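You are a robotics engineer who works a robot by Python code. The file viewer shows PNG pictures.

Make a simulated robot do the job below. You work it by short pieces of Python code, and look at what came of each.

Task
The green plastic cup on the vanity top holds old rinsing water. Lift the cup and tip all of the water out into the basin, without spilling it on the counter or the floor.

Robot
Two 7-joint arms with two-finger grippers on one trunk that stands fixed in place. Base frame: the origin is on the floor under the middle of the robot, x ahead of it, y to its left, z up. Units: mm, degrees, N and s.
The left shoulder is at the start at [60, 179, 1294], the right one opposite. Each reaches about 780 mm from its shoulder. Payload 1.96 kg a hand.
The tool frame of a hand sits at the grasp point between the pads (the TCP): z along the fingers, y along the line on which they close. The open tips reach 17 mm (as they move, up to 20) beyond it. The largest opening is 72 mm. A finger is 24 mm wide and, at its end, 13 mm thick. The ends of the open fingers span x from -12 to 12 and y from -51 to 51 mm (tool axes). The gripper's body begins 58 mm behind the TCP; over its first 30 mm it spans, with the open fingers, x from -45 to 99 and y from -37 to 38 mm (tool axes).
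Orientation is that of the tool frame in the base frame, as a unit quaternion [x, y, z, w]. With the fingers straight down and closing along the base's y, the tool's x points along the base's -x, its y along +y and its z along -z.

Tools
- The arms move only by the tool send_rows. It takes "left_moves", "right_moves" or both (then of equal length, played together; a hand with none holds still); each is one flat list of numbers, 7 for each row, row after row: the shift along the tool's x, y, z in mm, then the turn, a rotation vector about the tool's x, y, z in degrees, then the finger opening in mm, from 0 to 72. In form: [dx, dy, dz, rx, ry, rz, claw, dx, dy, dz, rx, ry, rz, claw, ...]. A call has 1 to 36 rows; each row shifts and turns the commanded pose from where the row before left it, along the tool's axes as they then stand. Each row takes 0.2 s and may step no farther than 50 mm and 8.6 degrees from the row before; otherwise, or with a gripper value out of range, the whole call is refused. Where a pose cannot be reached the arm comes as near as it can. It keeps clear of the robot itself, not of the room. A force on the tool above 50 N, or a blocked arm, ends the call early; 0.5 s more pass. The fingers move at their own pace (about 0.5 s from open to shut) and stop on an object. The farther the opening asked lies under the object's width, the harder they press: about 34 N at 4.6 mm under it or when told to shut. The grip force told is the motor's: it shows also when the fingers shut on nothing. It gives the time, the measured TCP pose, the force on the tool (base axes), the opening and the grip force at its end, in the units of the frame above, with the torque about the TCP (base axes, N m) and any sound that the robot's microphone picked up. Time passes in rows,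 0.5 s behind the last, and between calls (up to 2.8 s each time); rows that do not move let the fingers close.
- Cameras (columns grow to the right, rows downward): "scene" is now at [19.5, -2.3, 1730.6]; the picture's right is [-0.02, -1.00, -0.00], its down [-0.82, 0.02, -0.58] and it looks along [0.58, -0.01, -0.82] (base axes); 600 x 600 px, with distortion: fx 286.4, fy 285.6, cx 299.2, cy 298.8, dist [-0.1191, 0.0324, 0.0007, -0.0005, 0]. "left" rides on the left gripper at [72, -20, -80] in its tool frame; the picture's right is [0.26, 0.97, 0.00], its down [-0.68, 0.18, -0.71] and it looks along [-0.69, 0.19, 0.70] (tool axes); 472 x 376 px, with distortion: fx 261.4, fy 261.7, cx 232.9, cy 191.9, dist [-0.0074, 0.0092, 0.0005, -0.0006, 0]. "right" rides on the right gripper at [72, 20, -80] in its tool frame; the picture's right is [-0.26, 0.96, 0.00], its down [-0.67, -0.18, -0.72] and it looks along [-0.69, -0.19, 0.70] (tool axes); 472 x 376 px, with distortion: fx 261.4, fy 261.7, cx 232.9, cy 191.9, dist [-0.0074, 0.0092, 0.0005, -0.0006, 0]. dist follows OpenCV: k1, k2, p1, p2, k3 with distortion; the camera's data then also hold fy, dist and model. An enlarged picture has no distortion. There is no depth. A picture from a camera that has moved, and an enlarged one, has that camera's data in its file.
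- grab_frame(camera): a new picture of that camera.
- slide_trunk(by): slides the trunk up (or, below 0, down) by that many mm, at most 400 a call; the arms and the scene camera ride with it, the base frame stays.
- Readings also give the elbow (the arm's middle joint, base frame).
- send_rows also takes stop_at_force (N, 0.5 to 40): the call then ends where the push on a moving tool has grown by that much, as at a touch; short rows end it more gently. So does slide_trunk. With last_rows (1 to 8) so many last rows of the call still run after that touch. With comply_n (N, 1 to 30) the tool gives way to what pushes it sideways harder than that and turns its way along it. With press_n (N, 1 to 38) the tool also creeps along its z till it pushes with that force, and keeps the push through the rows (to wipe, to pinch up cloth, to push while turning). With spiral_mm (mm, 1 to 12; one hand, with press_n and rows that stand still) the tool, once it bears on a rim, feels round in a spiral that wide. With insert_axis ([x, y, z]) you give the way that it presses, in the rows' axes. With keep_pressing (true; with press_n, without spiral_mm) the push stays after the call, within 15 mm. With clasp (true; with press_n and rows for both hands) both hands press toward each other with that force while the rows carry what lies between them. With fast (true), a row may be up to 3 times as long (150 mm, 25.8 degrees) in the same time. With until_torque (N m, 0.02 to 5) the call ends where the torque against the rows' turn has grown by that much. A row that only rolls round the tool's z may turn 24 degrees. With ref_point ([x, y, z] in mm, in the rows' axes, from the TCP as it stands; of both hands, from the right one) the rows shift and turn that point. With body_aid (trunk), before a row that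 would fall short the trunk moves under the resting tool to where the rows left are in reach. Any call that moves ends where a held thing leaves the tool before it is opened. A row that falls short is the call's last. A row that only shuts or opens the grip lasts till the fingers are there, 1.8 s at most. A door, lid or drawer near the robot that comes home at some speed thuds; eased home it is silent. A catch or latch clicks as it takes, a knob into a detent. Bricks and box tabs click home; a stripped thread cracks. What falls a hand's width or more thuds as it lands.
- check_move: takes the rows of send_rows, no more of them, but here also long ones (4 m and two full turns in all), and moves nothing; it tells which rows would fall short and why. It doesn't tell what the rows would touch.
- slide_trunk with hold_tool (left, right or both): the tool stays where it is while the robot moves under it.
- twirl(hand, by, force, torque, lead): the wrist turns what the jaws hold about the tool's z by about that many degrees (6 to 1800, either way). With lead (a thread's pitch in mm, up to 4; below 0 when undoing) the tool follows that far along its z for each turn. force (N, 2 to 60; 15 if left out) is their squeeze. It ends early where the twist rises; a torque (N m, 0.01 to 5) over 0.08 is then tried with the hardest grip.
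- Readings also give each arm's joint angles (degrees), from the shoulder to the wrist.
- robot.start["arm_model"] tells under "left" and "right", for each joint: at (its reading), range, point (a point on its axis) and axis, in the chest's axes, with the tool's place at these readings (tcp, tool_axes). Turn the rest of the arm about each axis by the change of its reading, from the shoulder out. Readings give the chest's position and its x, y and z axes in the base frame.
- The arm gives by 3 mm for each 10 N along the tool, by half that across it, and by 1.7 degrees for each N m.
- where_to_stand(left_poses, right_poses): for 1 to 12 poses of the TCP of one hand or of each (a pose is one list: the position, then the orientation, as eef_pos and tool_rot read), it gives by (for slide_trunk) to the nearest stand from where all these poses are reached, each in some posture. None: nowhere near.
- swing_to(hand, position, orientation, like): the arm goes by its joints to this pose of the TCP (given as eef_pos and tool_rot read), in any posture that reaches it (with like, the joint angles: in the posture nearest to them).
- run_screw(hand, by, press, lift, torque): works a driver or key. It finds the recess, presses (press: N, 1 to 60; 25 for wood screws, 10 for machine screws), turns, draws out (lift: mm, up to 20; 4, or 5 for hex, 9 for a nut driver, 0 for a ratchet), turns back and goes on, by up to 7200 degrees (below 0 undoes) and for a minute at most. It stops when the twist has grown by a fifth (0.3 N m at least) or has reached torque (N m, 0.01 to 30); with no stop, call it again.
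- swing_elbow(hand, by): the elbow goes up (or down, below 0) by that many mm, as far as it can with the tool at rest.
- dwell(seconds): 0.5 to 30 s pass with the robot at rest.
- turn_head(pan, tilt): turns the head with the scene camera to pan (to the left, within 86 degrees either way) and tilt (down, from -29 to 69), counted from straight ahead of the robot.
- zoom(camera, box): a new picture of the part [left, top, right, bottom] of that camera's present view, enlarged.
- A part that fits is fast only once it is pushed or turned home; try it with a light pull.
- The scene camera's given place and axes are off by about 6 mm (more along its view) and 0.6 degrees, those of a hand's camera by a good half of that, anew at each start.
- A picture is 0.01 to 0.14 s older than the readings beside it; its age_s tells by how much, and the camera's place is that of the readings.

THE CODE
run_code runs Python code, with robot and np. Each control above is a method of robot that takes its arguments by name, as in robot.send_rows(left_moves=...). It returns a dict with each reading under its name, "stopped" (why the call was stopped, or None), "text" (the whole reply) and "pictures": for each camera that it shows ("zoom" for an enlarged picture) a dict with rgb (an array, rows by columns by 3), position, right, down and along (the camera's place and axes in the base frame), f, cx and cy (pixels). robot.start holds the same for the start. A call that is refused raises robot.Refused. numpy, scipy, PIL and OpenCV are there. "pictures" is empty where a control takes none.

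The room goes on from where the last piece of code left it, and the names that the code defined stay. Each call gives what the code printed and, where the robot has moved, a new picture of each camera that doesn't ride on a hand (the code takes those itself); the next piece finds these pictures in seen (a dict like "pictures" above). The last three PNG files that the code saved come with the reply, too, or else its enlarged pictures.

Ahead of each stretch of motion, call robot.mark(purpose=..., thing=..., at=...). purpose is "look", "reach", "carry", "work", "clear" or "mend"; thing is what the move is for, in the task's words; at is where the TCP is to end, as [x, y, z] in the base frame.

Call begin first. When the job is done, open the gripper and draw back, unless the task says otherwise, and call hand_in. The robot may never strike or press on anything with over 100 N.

Request:
begin()

```text
The code runs in /workdir/runs/start0.
time: 0.0
left_eef_pos: [457.6, 131.1, 1122.7]
left_tool_rot: [-0.001, 1.0, 0.0, 0.0]
left_contact_force: [0.4, 0.3, -0.6]
left_wrist_torque: [0.0, 0.03, 0.0]
left_opening: 72.0
left_grasp_force: 0.1
left_joint angles: [-6.2, 28.3, 0.5, 108.4, -0.4, 43.2, 7.0]
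left_elbow: [217.6, 164.4, 1515.0]
right_eef_pos: [499.8, -245.7, 1167.8]
right_tool_rot: [0.0, 1.0, 0.001, 0.0]
right_contact_force: [0.0, -0.3, -0.2]
right_wrist_torque: [0.0, 0.02, 0.04]
right_opening: 71.9
right_grasp_force: 0.1
right_joint angles: [-0.3, 30.9, -11.5, 94.9, 7.3, 54.9, -13.8]
right_elbow: [227.2, -182.8, 1509.1]
trunk travel left (down, up): [-839.0, 151.0]
chest position: [3.0, -0.9, 1293.5]
chest axes: [[1.0, -0.0004, -0.0022], [0.0004, 1.0, 0.0003], [0.0022, -0.0003, 1.0]]
head pan, tilt: [-1.4, 54.7]
at 0 s; pictures: scene
```

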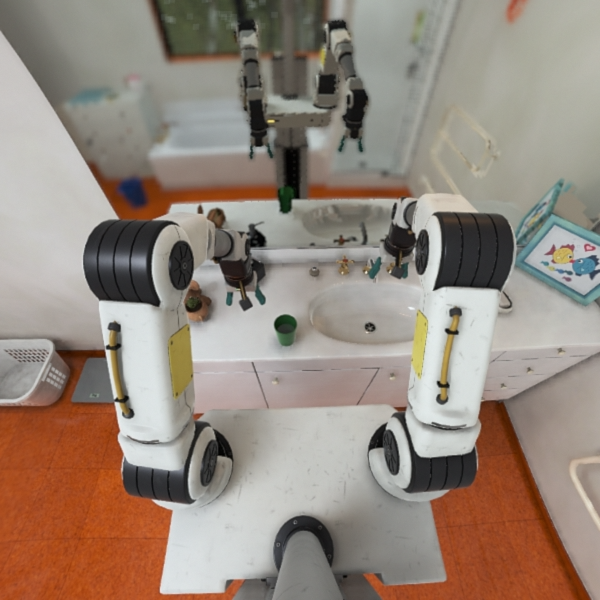

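```python
from PIL import Image
import json
print(robot.start.keys())
print(robot.start["arm_model"])
def sv(p,name,sc=1):
    im=Image.fromarray(p['rgb'])
    if sc!=1: im=im.resize((int(im.width*sc),int(im.height*sc)),Image.LANCZOS)
    im.save(name)
def info(p): return {k:(np.round(v,4).tolist() if not isinstance(v,str) else v) for k,v in p.items() if k!='rgb'}
z1=robot.zoom(camera="scene",box=[180,220,440,400])['pictures']['zoom']; sv(z1,'z1.png'); print(info(z1), z1['rgb'].shape)
L0=robot.grab_frame(camera="left")['pictures']['left']; sv(L0,'l.png',2); print(info(L0))
R0=robot.grab_frame(camera="right")['pictures']['right']; sv(R0,'r.png',2); print(info(R0))
```

```text
dict_keys(['stopped', 'text', 'time', 'left_eef_pos', 'left_tool_rot', 'left_contact_force', 'left_wrist_torque', 'left_opening', 'left_grasp_force', 'left_joint angles', 'left_elbow', 'right_eef_pos', 'right_tool_rot', 'right_contact_force', 'right_wrist_torque', 'right_opening', 'right_grasp_force', 'right_joint angles', 'right_elbow', 'trunk travel left (down, up)', 'chest position', 'chest axes', 'head pan, tilt', 'pictures', 'arm_model'])
{'left': {'at': [-6.24, 28.33, 0.55, 108.4, -0.39, 43.19, 6.98], 'range': [[-129.0, 129.0], [-18.0, 155.0], [-147.0, 147.0], [2.0, 147.0], [-164.0, 164.0], [-115.0, 55.0], [-172.0, 172.0]], 'point': [[57.4, 178.9, -99.5], [57.2, 178.9, 0.5], [95.2, 174.8, 71.8], [214.3, 161.4, 222.0], [307.5, 150.2, 173.0], [452.7, 132.4, 18.3], [452.9, 132.4, -51.7]], 'axis': [[-0.0022, 0.0003, 1.0], [0.1087, 0.9941, 0.0], [-0.4699, 0.0513, -0.8812], [0.1171, 0.9931, -0.0046], [-0.6819, 0.0837, 0.7267], [0.122, 0.9925, 0.0001], [-0.0035, 0.0003, 1.0]], 'slides': [False, False, False, False, False, False, False], 'tcp': [453.4, 132.3, -169.7], 'tool_axes': [[-1.0, 0.0004, -0.0035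], [0.0004, 1.0, -0.0003], [0.0035, -0.0003, -1.0]]}, 'right': {'at': [-0.34, 30.85, -11.53, 94.9, 7.31, 54.86, -13.79], 'range': [[-129.0, 129.0], [-18.0, 155.0], [-147.0, 147.0], [2.0, 147.0], [-164.0, 164.0], [-115.0, 55.0], [-172.0, 172.0]], 'point': [[57.4, -178.2, -99.4], [57.2, -178.2, 0.6], [98.6, -177.9, 70.2], [224.3, -184.0, 215.3], [324.2, -204.0, 186.1], [493.8, -245.4, 64.3], [494.1, -245.4, -5.7]], 'axis': [[0.0022, -0.0003, -1.0], [-0.006, 1.0, -0.0003], [0.511, 0.0033, 0.8596], [0.166, 0.9808, -0.1024], [0.7967, -0.1946, -0.5722], [0.2385, 0.9711, 0.0018], [0.0044, 0.0008, -1.0]], 'slides': [False, False, False, False, False, False, False], 'tcp': [494.6, -245.3, -123.7], 'tool_axes': [[-1.0, 0.0003, -0.0044], [0.0003, 1.0, 0.0008], [0.0044, 0.0008, -1.0]]}}
{'position': [19.5, -2.3, 1730.6], 'right': [-0.0241, -0.9997, -0.0002], 'down': [-0.8172, 0.0199, -0.5759], 'along': [0.5758, -0.0137, -0.8175], 'f': 635.5, 'cx': 273.6, 'cy': 273.6, 'age_s': 0.109} (600, 600, 3)
{'position': [387.9, 111.5, 1201.1], 'right': [-0.2608, 0.9654, 0.0011], 'down': [0.6746, 0.1814, 0.7156], 'along': [0.6906, 0.1873, -0.6985], 'f': 261.4, 'cx': 232.9, 'cy': 191.9, 'fy': 261.7, 'dist': [-0.0074, 0.0092, 0.0005, -0.0006, 0.0], 'model': 'radial', 'age_s': 0.104}
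{'position': [427.9, -226.2, 1246.8], 'right': [0.2623, 0.965, 0.0005], 'down': [0.6743, -0.1837, 0.7152], 'along': [0.6902, -0.1872, -0.6989], 'f': 261.4, 'cx': 232.9, 'cy': 191.9, 'fy': 261.7, 'dist': [-0.0074, 0.0092, 0.0005, -0.0006, 0.0], 'model': 'radial', 'age_s': 0.107}
at 0 s; pictures: z1.png, l.png, r.png
```

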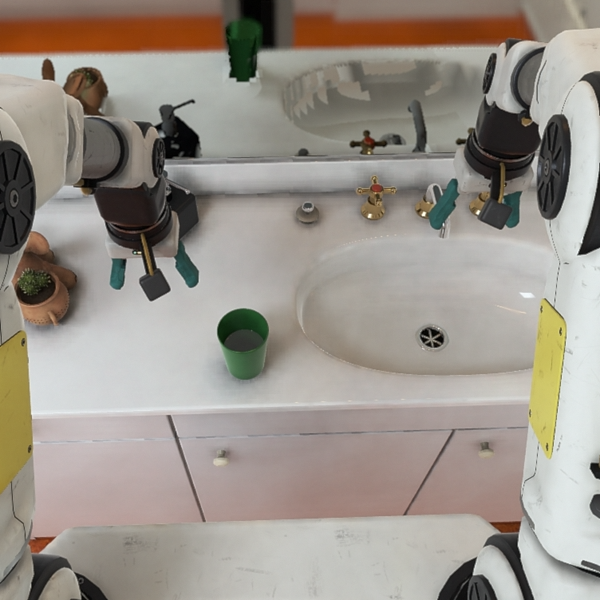

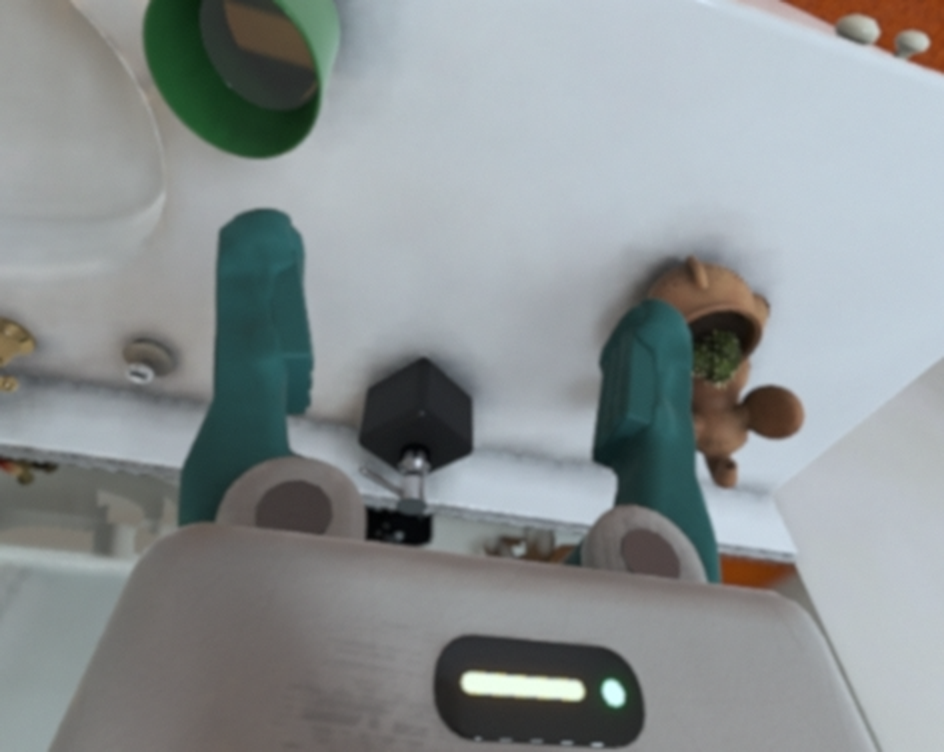

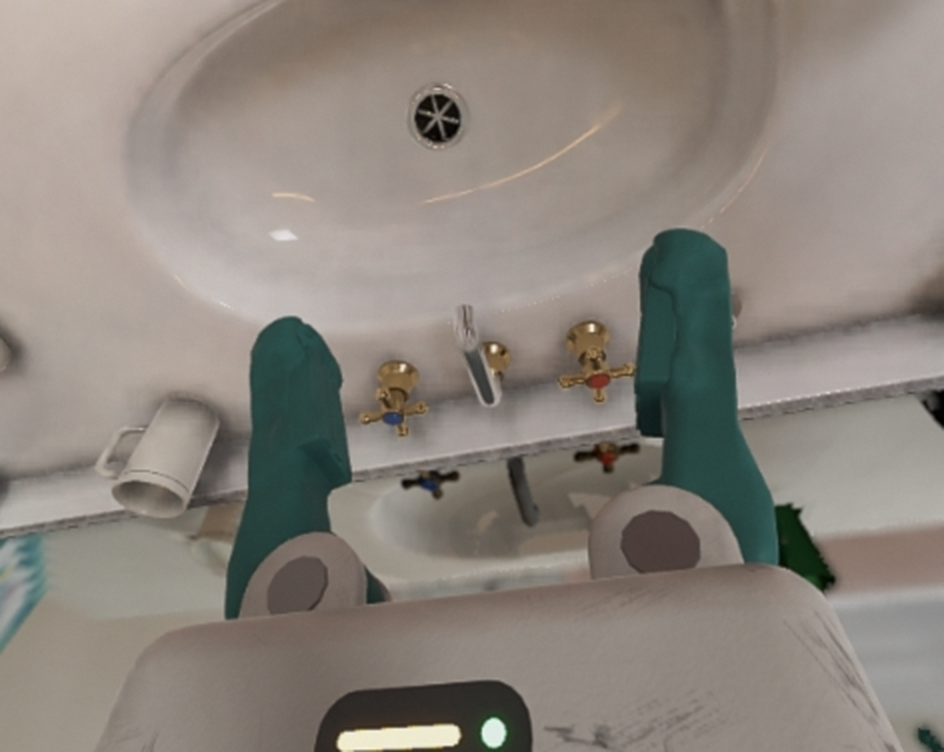

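```python
z2=robot.zoom(camera="scene",box=[256,300,316,360])['pictures']['zoom']; sv(z2,'z2.png',1.5); print(info(z2), z2['rgb'].shape)
z3=robot.zoom(camera="left",box=[50,0,200,120])['pictures']['zoom']; sv(z3,'z3.png',1.5); print(info(z3), z3['rgb'].shape)
z4=robot.zoom(camera="scene",box=[295,235,425,365])['pictures']['zoom']; sv(z4,'z4.png',1.5); print(info(z4), z4['rgb'].shape)
```

```text
{'position': [19.5, -2.3, 1730.6], 'right': [-0.0241, -0.9997, -0.0002], 'down': [-0.8172, 0.0199, -0.5759], 'along': [0.5758, -0.0137, -0.8175], 'f': 2832.6, 'cx': 431.7, 'cy': -11.8, 'age_s': 0.109} (600, 600, 3)
{'position': [387.9, 111.5, 1201.1], 'right': [-0.2608, 0.9654, 0.0011], 'down': [0.6746, 0.1814, 0.7156], 'along': [0.6906, 0.1873, -0.6985], 'f': 818.3, 'cx': 573.7, 'cy': 601.1, 'age_s': 0.104} (376, 472, 3)
{'position': [19.5, -2.3, 1730.6], 'right': [-0.0241, -0.9997, -0.0002], 'down': [-0.8172, 0.0199, -0.5759], 'along': [0.5758, -0.0137, -0.8175], 'f': 1280.0, 'cx': 19.6, 'cy': 294.6, 'age_s': 0.109} (600, 600, 3)
at 0 s; pictures: z2.png, z3.png, z4.png
```

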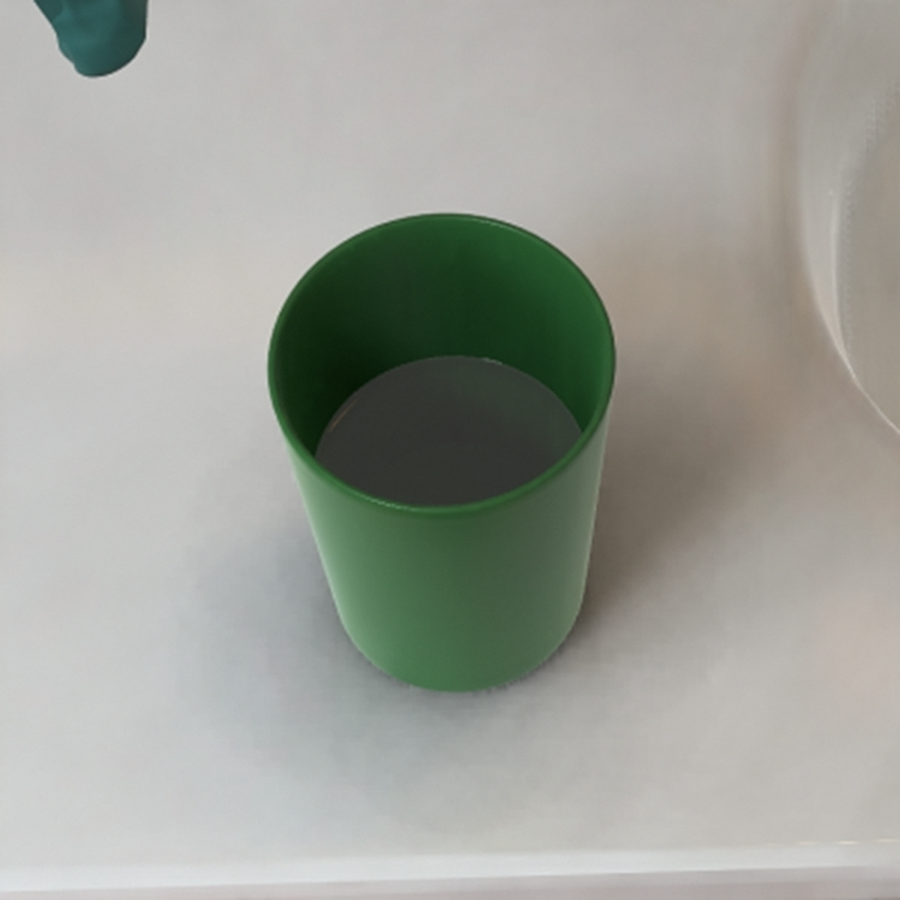

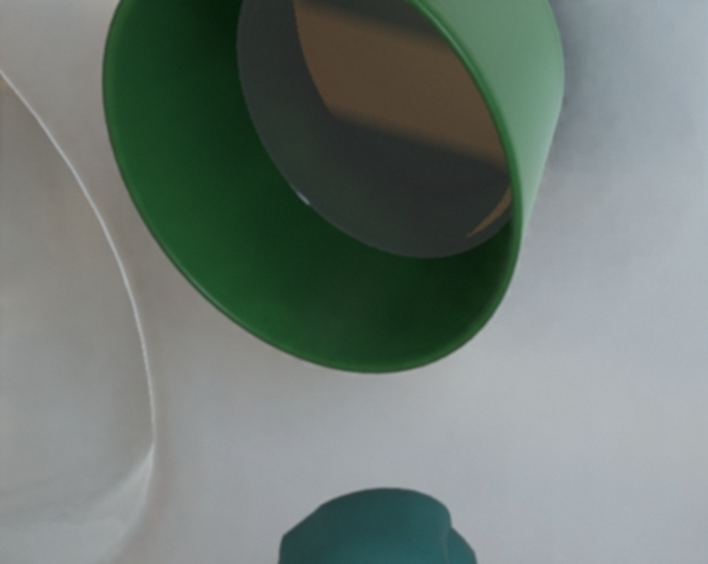

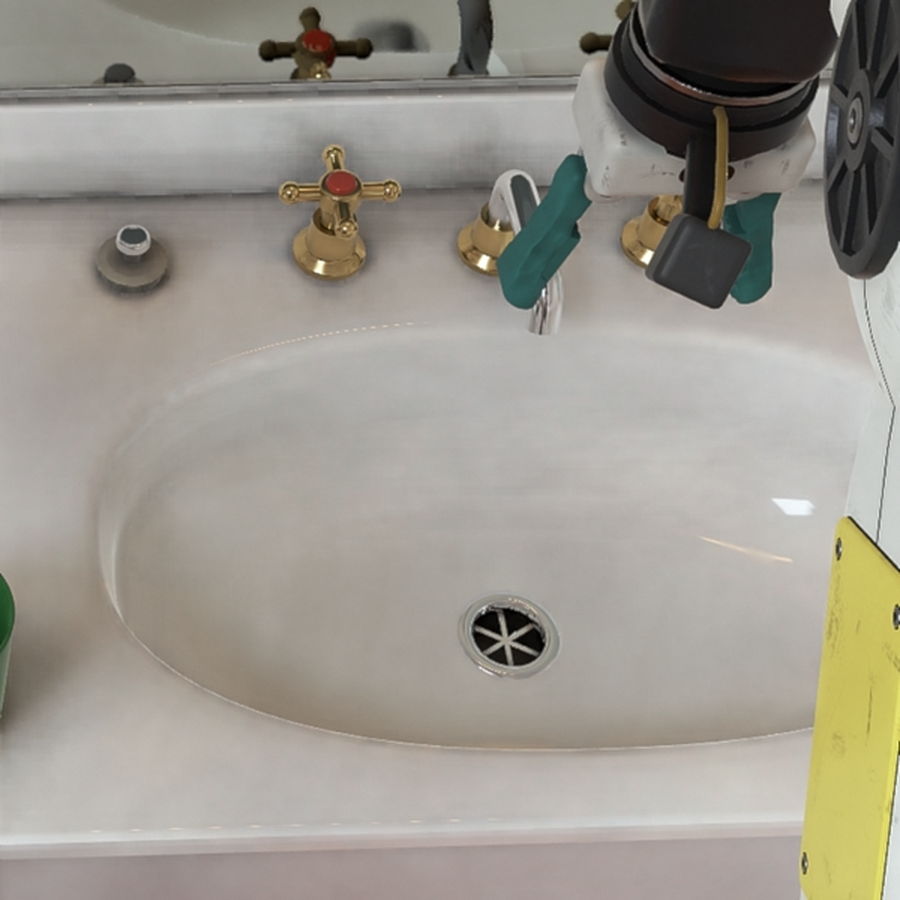

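```python
import cv2
from scipy.optimize import least_squares
from scipy.spatial.transform import Rotation as Rot
def ray(p,u,v):
    f=p['f']; fy=p.get('fy',f)
    if 'dist' in p:
        K=np.array([[f,0,p['cx']],[0,fy,p['cy']],[0,0,1.]])
        x,y=cv2.undistortPoints(np.array([[[u,v]]],float),K,np.array(p['dist'],float))[0,0]
    else: x,y=(u-p['cx'])/f,(v-p['cy'])/fy
    d=np.array(p['right'])*x+np.array(p['down'])*y+np.array(p['along'])
    return np.array(p['position'],float),d/np.linalg.norm(d)
def proj(p,P):
    P=np.atleast_2d(P)-np.array(p['position'])
    z=P@np.array(p['along']); x=P@np.array(p['right'])/z; y=P@np.array(p['down'])/z
    if 'dist' in p:
        k1,k2,p1,p2,k3=p['dist']; r=x*x+y*y; s=1+k1*r+k2*r*r+k3*r**3
        x,y=x*s+2*p1*x*y+p2*(r+2*x*x), y*s+p1*(r+2*y*y)+2*p2*x*y
    return np.c_[x*p['f']+p['cx'],y*p.get('fy',p['f'])+p['cy']]
def atz(p,u,v,z):
    o,d=ray(p,u,v); return o+d*(z-o[2])/d[2]
def tri(*rs):
    A=np.zeros((3,3));b=np.zeros(3)
    for o,d in rs:
        M=np.eye(3)-np.outer(d,d);A+=M;b+=M@o
    P=np.linalg.solve(A,b)
    return P.round(1),[round(float(np.linalg.norm(np.cross(P-o,d))),1) for o,d in rs]
def S(u,v,s): return ((u+.5)/s-.5,(v+.5)/s-.5)
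print('drain',tri(ray(z4,*S(508,636,1.5)),ray(R0,*S(438,117,2))))
print('hot',tri(ray(z4,*S(341,183,1.5)),ray(R0,*S(598,381,2))))
print('spout tip',tri(ray(z4,*S(545,330,1.5)),ray(R0,*S(464,310,2))))
print('plug',tri(ray(z4,*S(133,238,1.5)),ray(L0,*S(140,373,2))))
print('plug base',tri(ray(z4,*S(133,262,1.5)),ray(L0,*S(148,357,2))))
print('hot base',tri(ray(z4,*S(329,252,1.5)),ray(R0,*S(588,338,2))))
rimS=[(268,365),(282,305),(320,256),(380,222),(445,212),(510,224),(570,262),(605,310),(616,360),(604,420),(570,468),(510,504),(440,517),(370,505),(310,468),(278,415)]
rimL=[(120,0),(103,70),(112,150),(150,235),(220,312),(300,359),(380,374),(450,355),(500,305),(522,240),(520,170),(495,100),(460,40),(425,0)]
def res(x):
    r=[]
    for p,pts in((z2,rimS),(z3,rimL)):
        for u,v in pts:
            P=atz(p,*S(u,v,1.5),x[2]); r.append(np.hypot(*(P[:2]-x[:2]))-x[3])
    return r
s=least_squares(res,[450,30,950,35]); print(s.x, np.round(s.fun,1))
for z in (900,920,940,960,980):
  for p,pts in((z2,rimS),(z3,rimL)):
    P=np.array([atz(p,*S(u,v,1.5),z) for u,v in pts])
    t=least_squares(lambda x:np.hypot(P[:,0]-x[0],P[:,1]-x[1])-x[2],[450,30,35]); print(z,t.x.round(1),np.abs(t.fun).max().round(1))
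```

```text
drain (array([ 594.3, -304.5,  702.7]), [4.8, 4.8])
hot (array([ 769.1, -198.9,  922.9]), [3.7, 3.7])
spout tip (array([ 661.2, -293.6,  923.6]), [5.2, 5.2])
plug (array([770.4, -80.7, 873.7]), [1.2, 1.2])
plug base (array([768.2, -81.3, 855. ]), [1.6, 1.6])
hot base (array([ 768.8, -198.8,  864.6]), [4.4, 4.4])
[481.6040415   30.50543503 936.57325356  38.00171378] [-0.  -0.2 -0.4 -0.9 -1.5 -2.1 -2.3 -1.7 -1.1 -0.1  0.7  0.9  1.   1.1
  1.   0.  -0.4  0.2  1.   1.9  2.   2.   1.7  1.1  0.4 -0.  -0.3 -1.1
 -1.2 -1.3]
900 [501.5  32.7  39.4] 0.7
900 [496.5  18.8  43.5] 0.4
920 [489.9  31.8  38.4] 0.6
920 [489.3  25.   40.7] 0.4
940 [478.3  31.   37.5] 0.6
940 [482.1  31.1  37.8] 0.3
960 [466.6  30.1  36.5] 0.6
960 [474.9  37.3  34.9] 0.3
980 [455.   29.3  35.6] 0.6
980 [467.6  43.5  32. ] 0.3
at 0 s; pictures: none, as the robot has not moved
```

```python
botS=[(345,631),(362,656),(390,677),(420,688),(455,691),(495,685),(530,670),(560,646),(578,618)]
watS=[(316,452),(335,412),(375,376),(420,359),(455,355),(500,362),(545,386),(580,428)]
watL=[(241,5),(238,60),(255,130),(300,198),(360,243),(425,258),(480,245),(508,220)]
def circ(p,pts,z,s=1.5):
    P=np.array([atz(p,*S(u,v,s),z) for u,v in pts])
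    t=least_squares(lambda x:np.hypot(P[:,0]-x[0],P[:,1]-x[1])-x[2],[P[:,0].mean()+1,P[:,1].mean(),30]); return t.x.round(1),np.abs(t.fun).max().round(1)
for z in (830,840,850,860): print('bot',z,circ(z2,botS,z))
for z in (880,890,900,910): print('wat',z,circ(z2,watS,z),circ(z3,watL,z))
for z in (835,845,855):
    print(z,'front edge',atz(z2,*S(10,878,1.5),z).round(),atz(z2,*S(890,850,1.5),z).round(), atz(L0,*S(740,8,2),z).round(), atz(L0,*S(940,80,2),z).round())
    print(' basin',[atz(z4,*S(u,v,1.5),z).round()[:2].tolist() for u,v in[(100,520),(120,615),(200,688),(350,735),(550,750),(800,730),(400,323),(220,365),(130,440),(600,322),(800,350)]])
    print(' basinL',[atz(z3,*S(u,v,1.5),z).round()[:2].tolist() for u,v in[(2,75),(70,165),(125,280),(150,380),(153,450)]])
    print(' basinR',[atz(R0,*S(u,v,2),z).round()[:2].tolist() for u,v in[(128,150),(175,278),(350,335),(560,302),(720,218),(775,60),(200,30)]])
    print(' soap',atz(L0,*S(424,358,2),z).round(),'planter',atz(L0,*S(700,270,2),z).round())
```

```text
bot 830 (array([484.2,  31.4,  30.5]), np.float64(0.3))
bot 840 (array([479.1,  31. ,  30.2]), np.float64(0.3))
bot 850 (array([473.9,  30.7,  29.8]), np.float64(0.3))
bot 860 (array([468.8,  30.3,  29.5]), np.float64(0.3))
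wat 880 (array([483.1,  31.3,  31.5]), np.float64(0.1)) (array([485.2,  28.3,  32.2]), np.float64(0.2))
wat 890 (array([477.7,  30.9,  31.1]), np.float64(0.1)) (array([482.2,  30.9,  31.2]), np.float64(0.2))
wat 900 (array([472.2,  30.5,  30.8]), np.float64(0.1)) (array([479.2,  33.5,  30.2]), np.float64(0.2))
wat 910 (array([466.8,  30.1,  30.4]), np.float64(0.1)) (array([476.2,  36.1,  29.2]), np.float64(0.2))
835 front edge [408. 132. 835.] [410. -66. 835.] [408. 281. 835.] [409. 426. 835.]
 basin [[597.0, -55.0], [536.0, -63.0], [491.0, -103.0], [462.0, -178.0], [451.0, -279.0], [459.0, -410.0], [732.0, -240.0], [703.0, -130.0], [650.0, -75.0], [730.0, -360.0], [706.0, -474.0]]
 basinL [[518.0, -78.0], [535.0, -65.0], [562.0, -55.0], [590.0, -52.0], [613.0, -54.0]]
 basinR [[516.0, -521.0], [626.0, -562.0], [733.0, -433.0], [748.0, -219.0], [696.0, -75.0], [582.0, -47.0], [463.0, -419.0]]
 soap [726. 161. 835.] planter [570. 360. 835.]
845 front edge [404. 130. 845.] [406. -65. 845.] [408. 277. 845.] [408. 417. 845.]
 basin [[590.0, -54.0], [530.0, -62.0], [486.0, -102.0], [457.0, -176.0], [446.0, -276.0], [454.0, -406.0], [724.0, -238.0], [695.0, -129.0], [643.0, -74.0], [722.0, -356.0], [698.0, -468.0]]
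 basinL [[514.0, -72.0], [531.0, -60.0], [557.0, -51.0], [585.0, -48.0], [607.0, -50.0]]
 basinR [[514.0, -514.0], [621.0, -553.0], [726.0, -428.0], [740.0, -219.0], [689.0, -78.0], [578.0, -51.0], [462.0, -414.0]]
 soap [716. 160. 845.] planter [565. 353. 845.]
855 front edge [399. 129. 855.] [401. -65. 855.] [407. 272. 855.] [407. 409. 855.]
 basin [[584.0, -54.0], [524.0, -62.0], [480.0, -100.0], [452.0, -174.0], [441.0, -273.0], [449.0, -401.0], [716.0, -235.0], [688.0, -128.0], [636.0, -73.0], [714.0, -352.0], [690.0, -463.0]]
 basinL [[511.0, -67.0], [527.0, -55.0], [553.0, -46.0], [579.0, -43.0], [601.0, -45.0]]
 basinR [[512.0, -506.0], [617.0, -545.0], [718.0, -423.0], [733.0, -219.0], [683.0, -82.0], [574.0, -55.0], [461.0, -410.0]]
 soap [707. 159. 855.] planter [560. 346. 855.]
at 0 s; pictures: none, as the robot has not moved
```

```python
g1=robot.zoom(camera="scene",box=[205,235,285,315])['pictures']['zoom']; sv(g1,'g1.png',1.5)
g2=robot.zoom(camera="scene",box=[310,85,390,165])['pictures']['zoom']; sv(g2,'g2.png',1.5)
g3=robot.zoom(camera="right",box=[100,90,400,329])['pictures']['zoom']; sv(g3,'g3.png',2); print(info(g3))
def Rg(psi,th,roll=0):
    p,t=np.radians([psi,th])
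    z=np.array([np.cos(p)*np.cos(t),np.sin(p)*np.cos(t),-np.sin(t)])
    x=np.array([np.cos(p)*np.sin(t),np.sin(p)*np.sin(t),np.cos(t)])
    return Rot.from_matrix(np.c_[x,np.cross(z,x),z])*Rot.from_rotvec([0,0,np.radians(roll)])
def rows_from(p0,r0,poses):
    out=[];p=np.array(p0,float);r=r0
    for P,Q,c in poses:
        out+=list(r.inv().apply(np.array(P)-p))+list(np.degrees((r.inv()*Q).as_rotvec()))+[c]
        p=np.array(P,float);r=Q
    return [float(v) for v in out]
p0=np.array(robot.start['right_eef_pos']); r0=Rot.from_quat(robot.start['right_tool_rot'])
C=np.array([480,31,880.])
for psi in (30,45,60,75):
    Q=Rg(psi,15); pre=C-90*Q.apply([0,0,1])
    for pp in (psi,20):
        poses=[(pre,Q,72),(C,Q,72),(C+[0,0,45],Q,72),([560,-270,925],Rg(pp,15),72),([560,-270,925],Rg(pp,15,-65),72),([560,-270,925],Rg(pp,15,-130),72)]
        r=robot.check_move(right_moves=rows_from(p0,r0,poses))
        print(psi,pp,r['text'])
```

```text
{'position': [427.9, -226.2, 1246.8], 'right': [0.2623, 0.965, 0.0005], 'down': [0.6743, -0.1837, 0.7152], 'along': [0.6902, -0.1872, -0.6989], 'f': 410.5, 'cx': 208.8, 'cy': 160.6, 'age_s': 0.107}
30 30 right hand would fall short: row 2 (row 2: the arm would meet the robot's body; short by 23.0 mm and 0.0 degrees; another posture of the arm reaches the last pose; with body_aid the robot looks for a place from which the rows are in reach)
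30 20 right hand would fall short: row 2 (row 2: the arm would meet the robot's body; short by 23.0 mm and 0.0 degrees; another posture of the arm reaches the last pose; with body_aid the robot looks for a place from which the rows are in reach)
45 45 right hand would fall short: row 2 (row 2: the arm would meet the robot's body; short by 7.0 mm and 0.0 degrees; another posture of the arm reaches the last pose; with body_aid the robot looks for a place from which the rows are in reach)
45 20 right hand would fall short: row 2 (row 2: the arm would meet the robot's body; short by 7.0 mm and 0.0 degrees; another posture of the arm reaches the last pose; with body_aid the robot looks for a place from which the rows are in reach)
60 60 right hand would fall short: row 1, 4, 5, 6 (row 1: joint 6 at its end (1 is at the shoulder); short by 330.0 mm and 130.0 degrees; another posture of the arm reaches the last pose; with body_aid the robot looks for a place from which the rows are in reach)
60 20 right hand would fall short: row 1 (row 1: joint 6 at its end (1 is at the shoulder); short by 330.0 mm and 130.0 degrees; another posture of the arm reaches the last pose; with body_aid the robot looks for a place from which the rows are in reach)
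75 75 right hand would fall short: row 1, 4, 5, 6 (row 1: joint 6 at its end (1 is at the shoulder); short by 324.0 mm and 120.0 degrees; the last pose is in reach with the trunk moved by -200.0 mm; with body_aid the robot looks for a place from which the rows are in reach)
75 20 right hand would fall short: row 1 (row 1: joint 6 at its end (1 is at the shoulder); short by 324.0 mm and 120.0 degrees; another posture of the arm reaches the last pose; with body_aid the robot looks for a place from which the rows are in reach)
at 0 s; pictures: scene, g1.png, g2.png, g3.png
```

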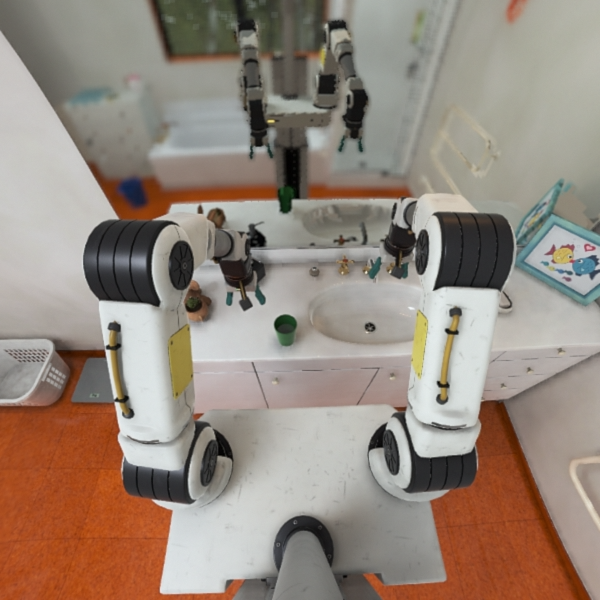

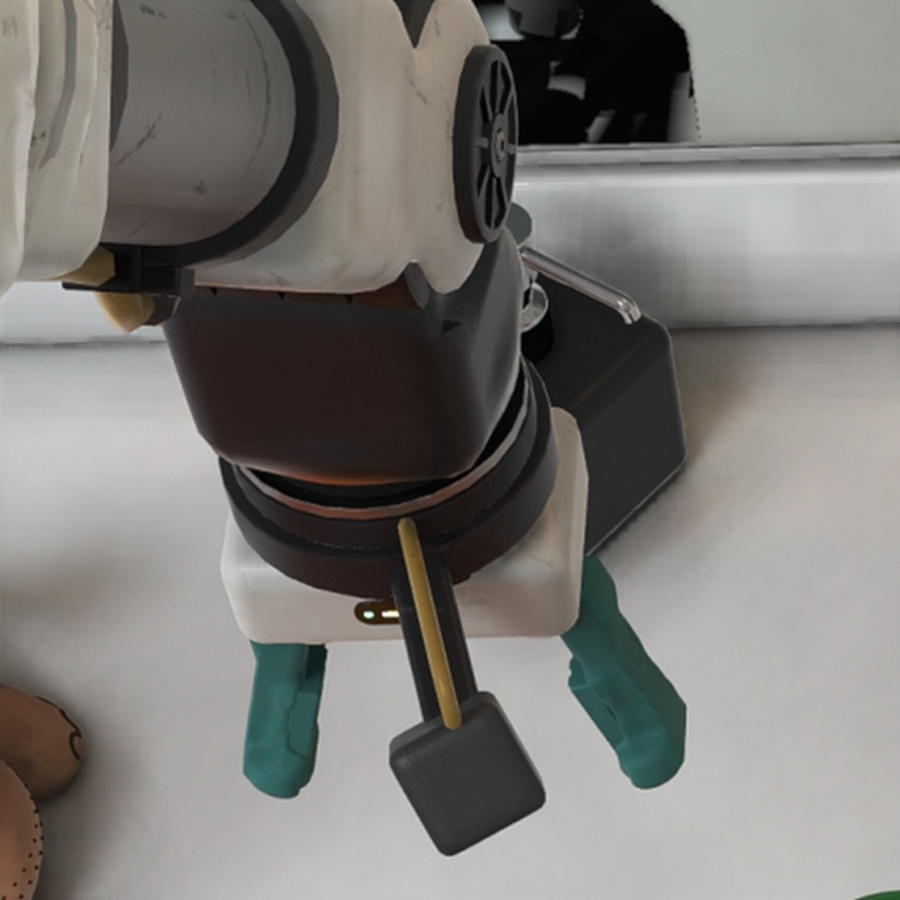

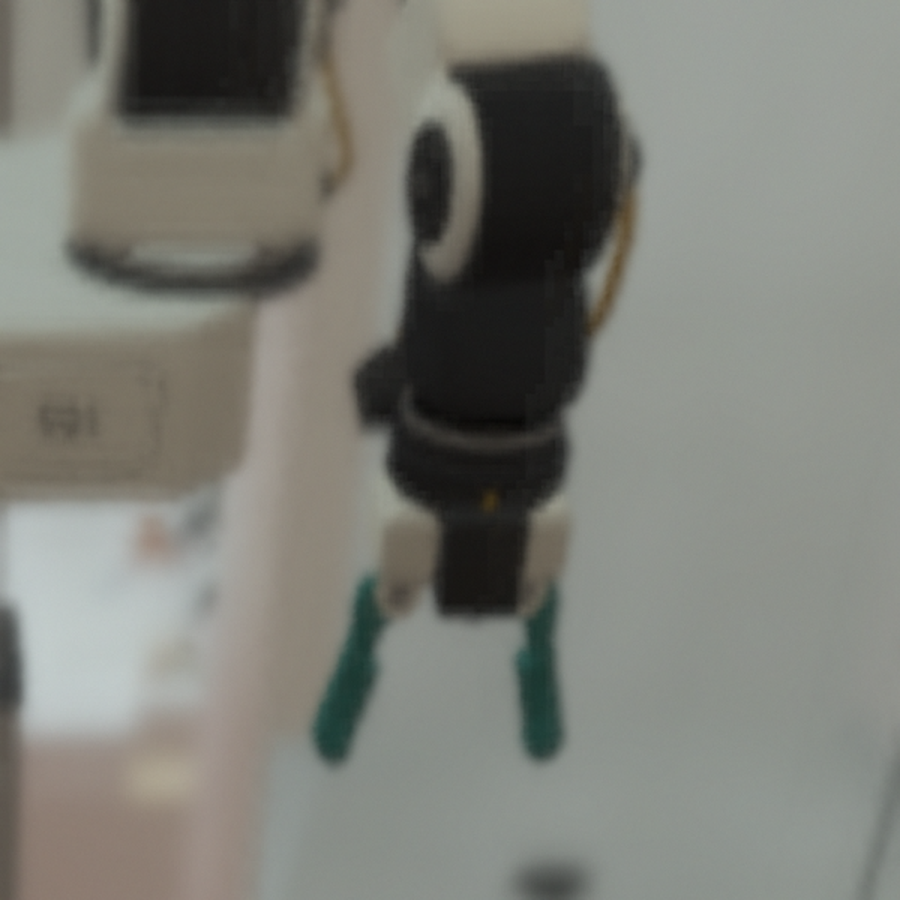

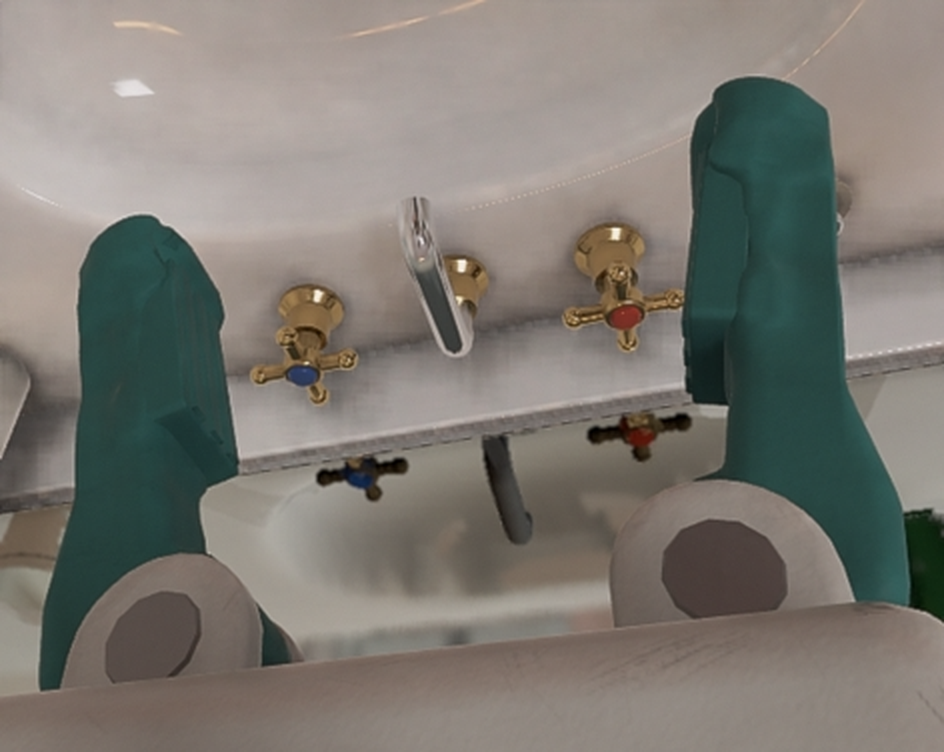

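```python
def br(p,name,sc=2,g=0.6):
    im=(255*(p['rgb']/255.)**g).astype(np.uint8); im=Image.fromarray(im); im.resize((int(im.width*sc),int(im.height*sc)),Image.LANCZOS).save(name)
f1=robot.zoom(camera="right",box=[85,150,225,262])['pictures']['zoom']; br(f1,'f1.png')
f2=robot.zoom(camera="right",box=[275,110,415,222])['pictures']['zoom']; br(f2,'f2.png')
f3=robot.zoom(camera="scene",box=[220,270,270,320])['pictures']['zoom']; br(f3,'f3.png',1.5)
```

```text
at 0 s; pictures: f1.png, f2.png, f3.png
```

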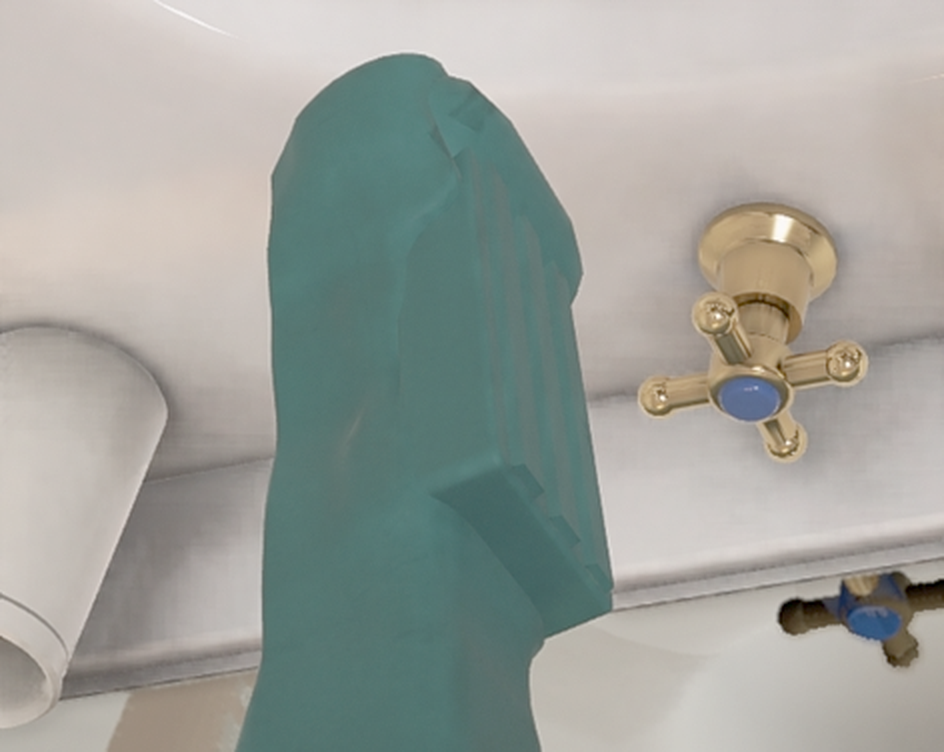

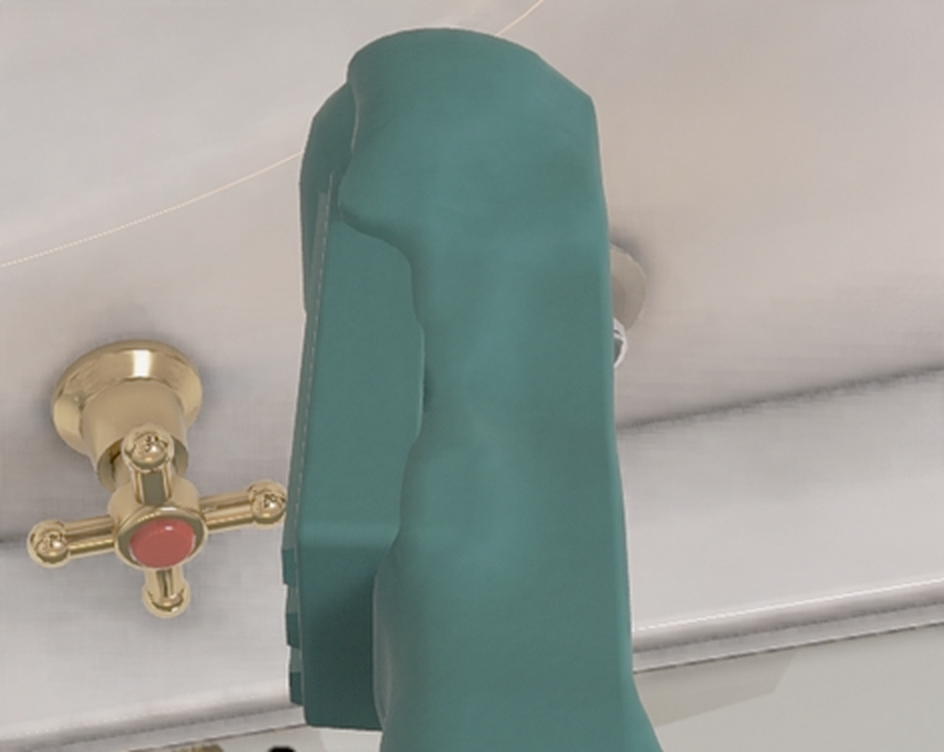

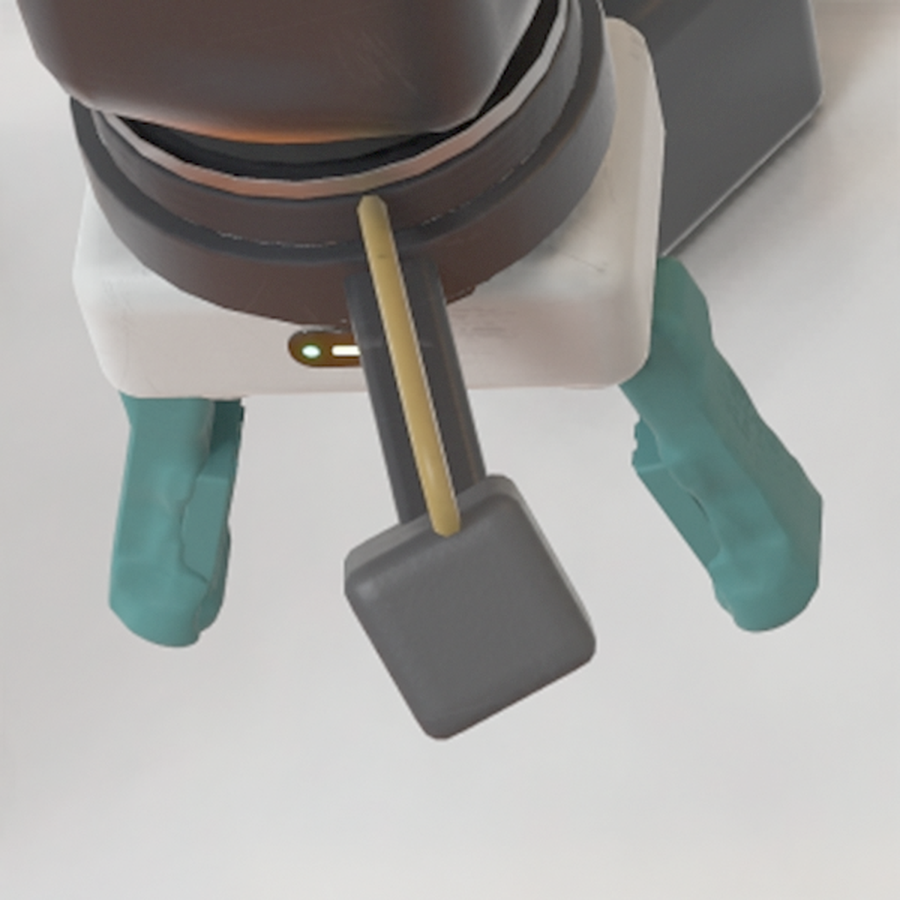

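```python
def tray(p,u,v,s,p0=p0,r0=r0):
    o,d=ray(p,*S(u,v,s)); return r0.inv().apply(o-p0), r0.inv().apply(d)
def mir(r): return r[0]*[1,-1,1], r[1]*[1,-1,1]
def atx(r,x): o,d=r; return (o+d*(x-o[0])/d[0]).round(1)
pairs={'pad heel top':((500,455),(300,535),8),'pad heel bottom':((612,608),(306,725),-8),'pad heel top back':((432,492),(398,535),8),'pad tip top':((455,160),(338,205),8),'tip':((405,55),(440,30),8)}
for k,(a,b,x) in pairs.items():
    ra=tray(f1,*a,2); rb=tray(f2,*b,2)
    print(k,tri(mir(ra),rb),atx(ra,x),atx(rb,x))
ra=tray(g3,153,637,2); rb=tray(g3,725,570,2); print('pivot',tri(mir(ra),rb))
ra=tray(g3,185,553,2); rb=tray(g3,712,480,2); print('pivot front',tri(mir(ra),rb), atx(ra,17),atx(rb,17))
```

```text
pad heel top (array([ -2.5,  32.5, -10.7]), [0.1, 0.1]) [  8.  -25.2 -20.2] [  8.   30.7 -20.5]
pad heel bottom (array([-18.8,  32.2, -11.4]), [0.1, 0.1]) [ -8.  -26.  -19.3] [ -8.   30.7 -19.6]
pad heel top back (array([ -3.5,  37.6, -11.4]), [0.2, 0.2]) [  8.  -28.8 -21.9] [  8.   34.9 -21.6]
pad tip top (array([-0.6, 40.8, 16.1]), [0.8, 0.8]) [  8.  -34.1   6. ] [ 8.  38.2  3.7]
tip (array([-5.4, 53.7, 39.3]), [0.2, 0.2]) [  8.  -41.1  19.2] [ 8.  47.7 18.5]
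pivot (array([ -0.7,  28.2, -43.5]), [0.1, 0.1])
pivot front (array([ -6.1,  30. , -31. ]), [0.1, 0.1]) [ 17.  -15.4 -45.1] [ 17.   27.  -45.3]
at 0 s; pictures: none, as the robot has not moved
```

```python
from scipy.spatial.transform import Slerp
am=robot.start['arm_model']
chest=np.array(robot.start['chest position']); CA=np.array(robot.start['chest axes']).T
def fk(h,q):
    m=am[h]; R=np.eye(3); t=np.zeros(3); pts=[]
    for i in range(7):
        a=np.array(m['axis'][i]);p=np.array(m['point'][i]); pts.append(chest+CA@(R@p+t))
        Ri=Rot.from_rotvec(a/np.linalg.norm(a)*np.radians(q[i]-m['at'][i])).as_matrix()
        t=R@(p-Ri@p)+t; R=R@Ri
    return chest+CA@(R@np.array(m['tcp'])+t), Rot.from_matrix(CA@R@np.array(m['tool_axes']).T), np.array(pts)
def ik(h,P,Q,q0,w=0.02):
    rg=np.array(am[h]['range'])
    def f(q):
        p,r,_=fk(h,q); return np.r_[p-P,np.degrees((r.inv()*Q).as_rotvec())*5,w*(q-q0)]
    s=least_squares(f,np.clip(q0,rg[:,0]+.1,rg[:,1]-.1),bounds=(rg[:,0],rg[:,1])); return s.x,np.linalg.norm(s.fun[:6])
def ease(t): return t*t*(3-2*t)
def bez(pts,t):
    pts=[np.array(p,float) for p in pts]
    while len(pts)>1: pts=[a*(1-t)+b*t for a,b in zip(pts[:-1],pts[1:])]
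    return pts[0]
def path(pts,Ra,Rb,n,c,e=ease):
    sl=Slerp([0,1],Rot.concatenate([Ra,Rb]))
    return [(bez(pts,e(i/n)),sl(min(1,e(i/n))),c) for i in range(1,n+1)]
q0=np.array(robot.start['right_joint angles'])
CUP=np.array([480,31.])
for psi in (30,40,45,50,55,60):
    Q=Rg(psi,13); d=np.array([np.cos(np.radians(psi)),np.sin(np.radians(psi)),0])
    G=np.r_[CUP,885]-7*d; pre=G-85*d+[0,0,30]
    P1=path([p0,pre-40*d+[0,0,80],pre],r0,Q,26,72)
    P2=path([pre,G],Q,Q,3,72)
    rest=[(G+[0,0,45],Q,72),([520,-120,930],Rg(psi/2,13),72),([560,-280,925],Rg(0,13),72),([560,-280,925],Rg(0,13,-65),72),([560,-280,925],Rg(0,13,-130),72)]
    r=robot.check_move(right_moves=rows_from(p0,r0,P1+P2+rest))
    print(psi,r['text'])
    q=q0
    for i,(P,Qq,c) in enumerate(P1+P2+rest):
        q,e=ik('right',np.array(P),Qq,q)
        if i in(25,28,31,33): print('   ',i,q.round(),round(e,1),fk('right',q)[2][3].round())
print(r.keys())
```

```text
30 right hand would fall short: row 29 (row 29: the arm would meet the robot's body; short by 12.0 mm and 0.0 degrees; another posture of the arm reaches the last pose; with body_aid the robot looks for a place from which the rows are in reach)
    25 [ 55. 117.  34. 111. 120.  55. -60.] 0.0 [ 207. -355. 1147.]
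    28 [ 41. 125.  47.  90. 122.  47. -56.] 0.0 [ 233. -298. 1121.]
    31 [ 67. 109.  47.  89. 127.  43. -43.] 0.0 [ 179. -397. 1182.]
    33 [  54.   98.   34.   89.  136.   55. -160.] 0.0 [ 232. -380. 1229.]
40 every row is in reach
    25 [ 45. 104.  30. 109. 115.  55. -42.] 0.0 [ 254. -346. 1200.]
    28 [ 32. 112.  39.  89. 118.  48. -38.] 0.0 [ 275. -287. 1167.]
    31 [ 58. 101.  38.  89. 133.  52. -34.] 0.0 [ 216. -388. 1216.]
    33 [  54.   98.   34.   89.  136.   55. -160.] 0.0 [ 232. -380. 1229.]
45 every row is in reach
    25 [ 42. 100.  28. 107. 110.  54. -34.] 0.0 [ 265. -341. 1217.]
    28 [ 29. 109.  36.  87. 113.  48. -30.] 0.0 [ 285. -281. 1180.]
    31 [ 55.  99.  36.  89. 135.  54. -31.] 0.0 [ 226. -383. 1223.]
    33 [  54.   98.   34.   89.  136.   55. -160.] 0.0 [ 232. -380. 1229.]
50 every row is in reach
    25 [ 42.  98.  28. 104. 102.  51. -27.] 0.0 [ 267. -342. 1225.]
    28 [ 29. 108.  36.  85. 106.  45. -23.] 0.0 [ 288. -281. 1185.]
    31 [ 55.  99.  36.  89. 135.  54. -32.] 0.0 [ 225. -384. 1223.]
    33 [  54.   98.   34.   89.  136.   55. -160.] 0.0 [ 232. -380. 1229.]
55 every row is in reach
    25 [ 40.  96.  27. 101.  94.  50. -18.] 0.0 [ 272. -338. 1233.]
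    28 [ 28. 106.  34.  83.  98.  45. -15.] 0.0 [ 291. -278. 1191.]
    31 [ 55.  99.  36.  89. 135.  54. -31.] 0.0 [ 226. -383. 1224.]
    33 [  54.   98.   34.   89.  136.   55. -160.] 0.0 [ 232. -380. 1229.]
60 every row is in reach
    25 [41. 96. 28. 97. 84. 47. -9.] 0.0 [ 270. -341. 1233.]
    28 [ 28. 107.  35.  80.  87.  43.  -7.] 0.0 [ 290. -280. 1190.]
    31 [ 57. 100.  38.  89. 134.  52. -33.] 0.0 [ 219. -386. 1218.]
    33 [  54.   98.   34.   89.  136.   55. -160.] 0.0 [ 232. -380. 1229.]
dict_keys(['stopped', 'text', 'every row is in reach', 'pictures'])
at 0 s; pictures: scene
```

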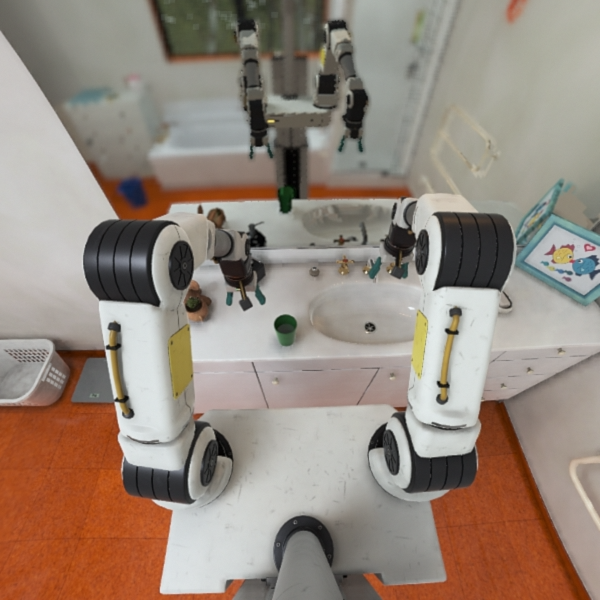

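```python
psi=50;TH=13
Q=Rg(psi,TH); d=np.array([np.cos(np.radians(psi)),np.sin(np.radians(psi)),0]); lat=np.array([-d[1],d[0],0])
G=np.r_[CUP,885]-7*d; pre=G-75*d+[0,0,20]
P1=path([p0,pre-50*d+[0,0,60],pre],r0,Q,27,72)
P2=path([pre,G],Q,Q,2,72)
T=[545,-170,925]
rest=[(G+[0,0,45],Q,72),(T,Rg(40,TH),72),(T,Rg(40,TH,45),72),(T,Rg(40,TH,90),72),(T,Rg(40,TH,135),72)]
r=robot.check_move(right_moves=rows_from(p0,r0,P1+P2+rest)); print(r['text'])
rows=rows_from(p0,r0,P1); A=np.array(rows).reshape(-1,7); print(np.linalg.norm(A[:,:3],axis=1).max(),np.linalg.norm(A[:,3:6],axis=1).max())
if r['text'].startswith('every'):
    robot.mark(purpose="reach",thing="green plastic cup",at=[float(v) for v in G.round()])
    st=robot.send_rows(right_moves=rows); print(st['text'])
    R1=robot.grab_frame(camera="right")['pictures']['right']; sv(R1,'r.png',2); print(info(R1))
    s1=robot.zoom(camera="scene",box=[255,295,365,405])['pictures']['zoom']; sv(s1,'s1.png',1.5)
```

```text
every row is in reach
22.48245468654472 7.846608654679569
time: 6.2
left_eef_pos: [457.8, 130.7, 1122.9]
left_tool_rot: [-0.001, 1.0, 0.0, -0.001]
left_contact_force: [0.9, 0.8, 0.4]
left_wrist_torque: [-0.02, -0.01, 0.01]
left_opening: 72.0
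left_grasp_force: 0.1
left_joint angles: [-6.3, 28.6, 0.6, 108.2, -0.4, 43.3, 7.0]
left_elbow: [217.6, 164.4, 1515.0]
right_eef_pos: [426.1, -32.4, 903.5]
right_tool_rot: [0.708, 0.333, 0.565, -0.262]
right_contact_force: [-0.1, -1.0, -0.1]
right_wrist_torque: [0.03, 0.0, -0.01]
right_opening: 71.9
right_grasp_force: 0.0
right_joint angles: [50.3, 106.5, 33.9, 100.8, 93.5, 40.4, -28.5]
right_elbow: [237.2, -360.5, 1192.0]
right joints allow a turn about the tool's z of: [200.0, -140.0]
trunk travel left (down, up): [-839.0, 151.0]
chest position: [2.6, -0.7, 1294.5]
chest axes: [[1.0, 0.0, -0.0019], [0.0, 1.0, 0.0004], [0.0019, -0.0004, 1.0]]
head pan, tilt: [-1.4, 54.7]
{'position': [402.0, -92.1, 992.1], 'right': [0.7039, -0.6653, -0.2488], 'down': [-0.683, -0.5376, -0.4946], 'along': [0.1953, 0.5181, -0.8327], 'f': 261.4, 'cx': 232.9, 'cy': 191.9, 'fy': 261.7, 'dist': [-0.0074, 0.0092, 0.0005, -0.0006, 0.0], 'model': 'radial', 'age_s': 0.111}
at 6 s; pictures: scene, r.png, s1.png
```

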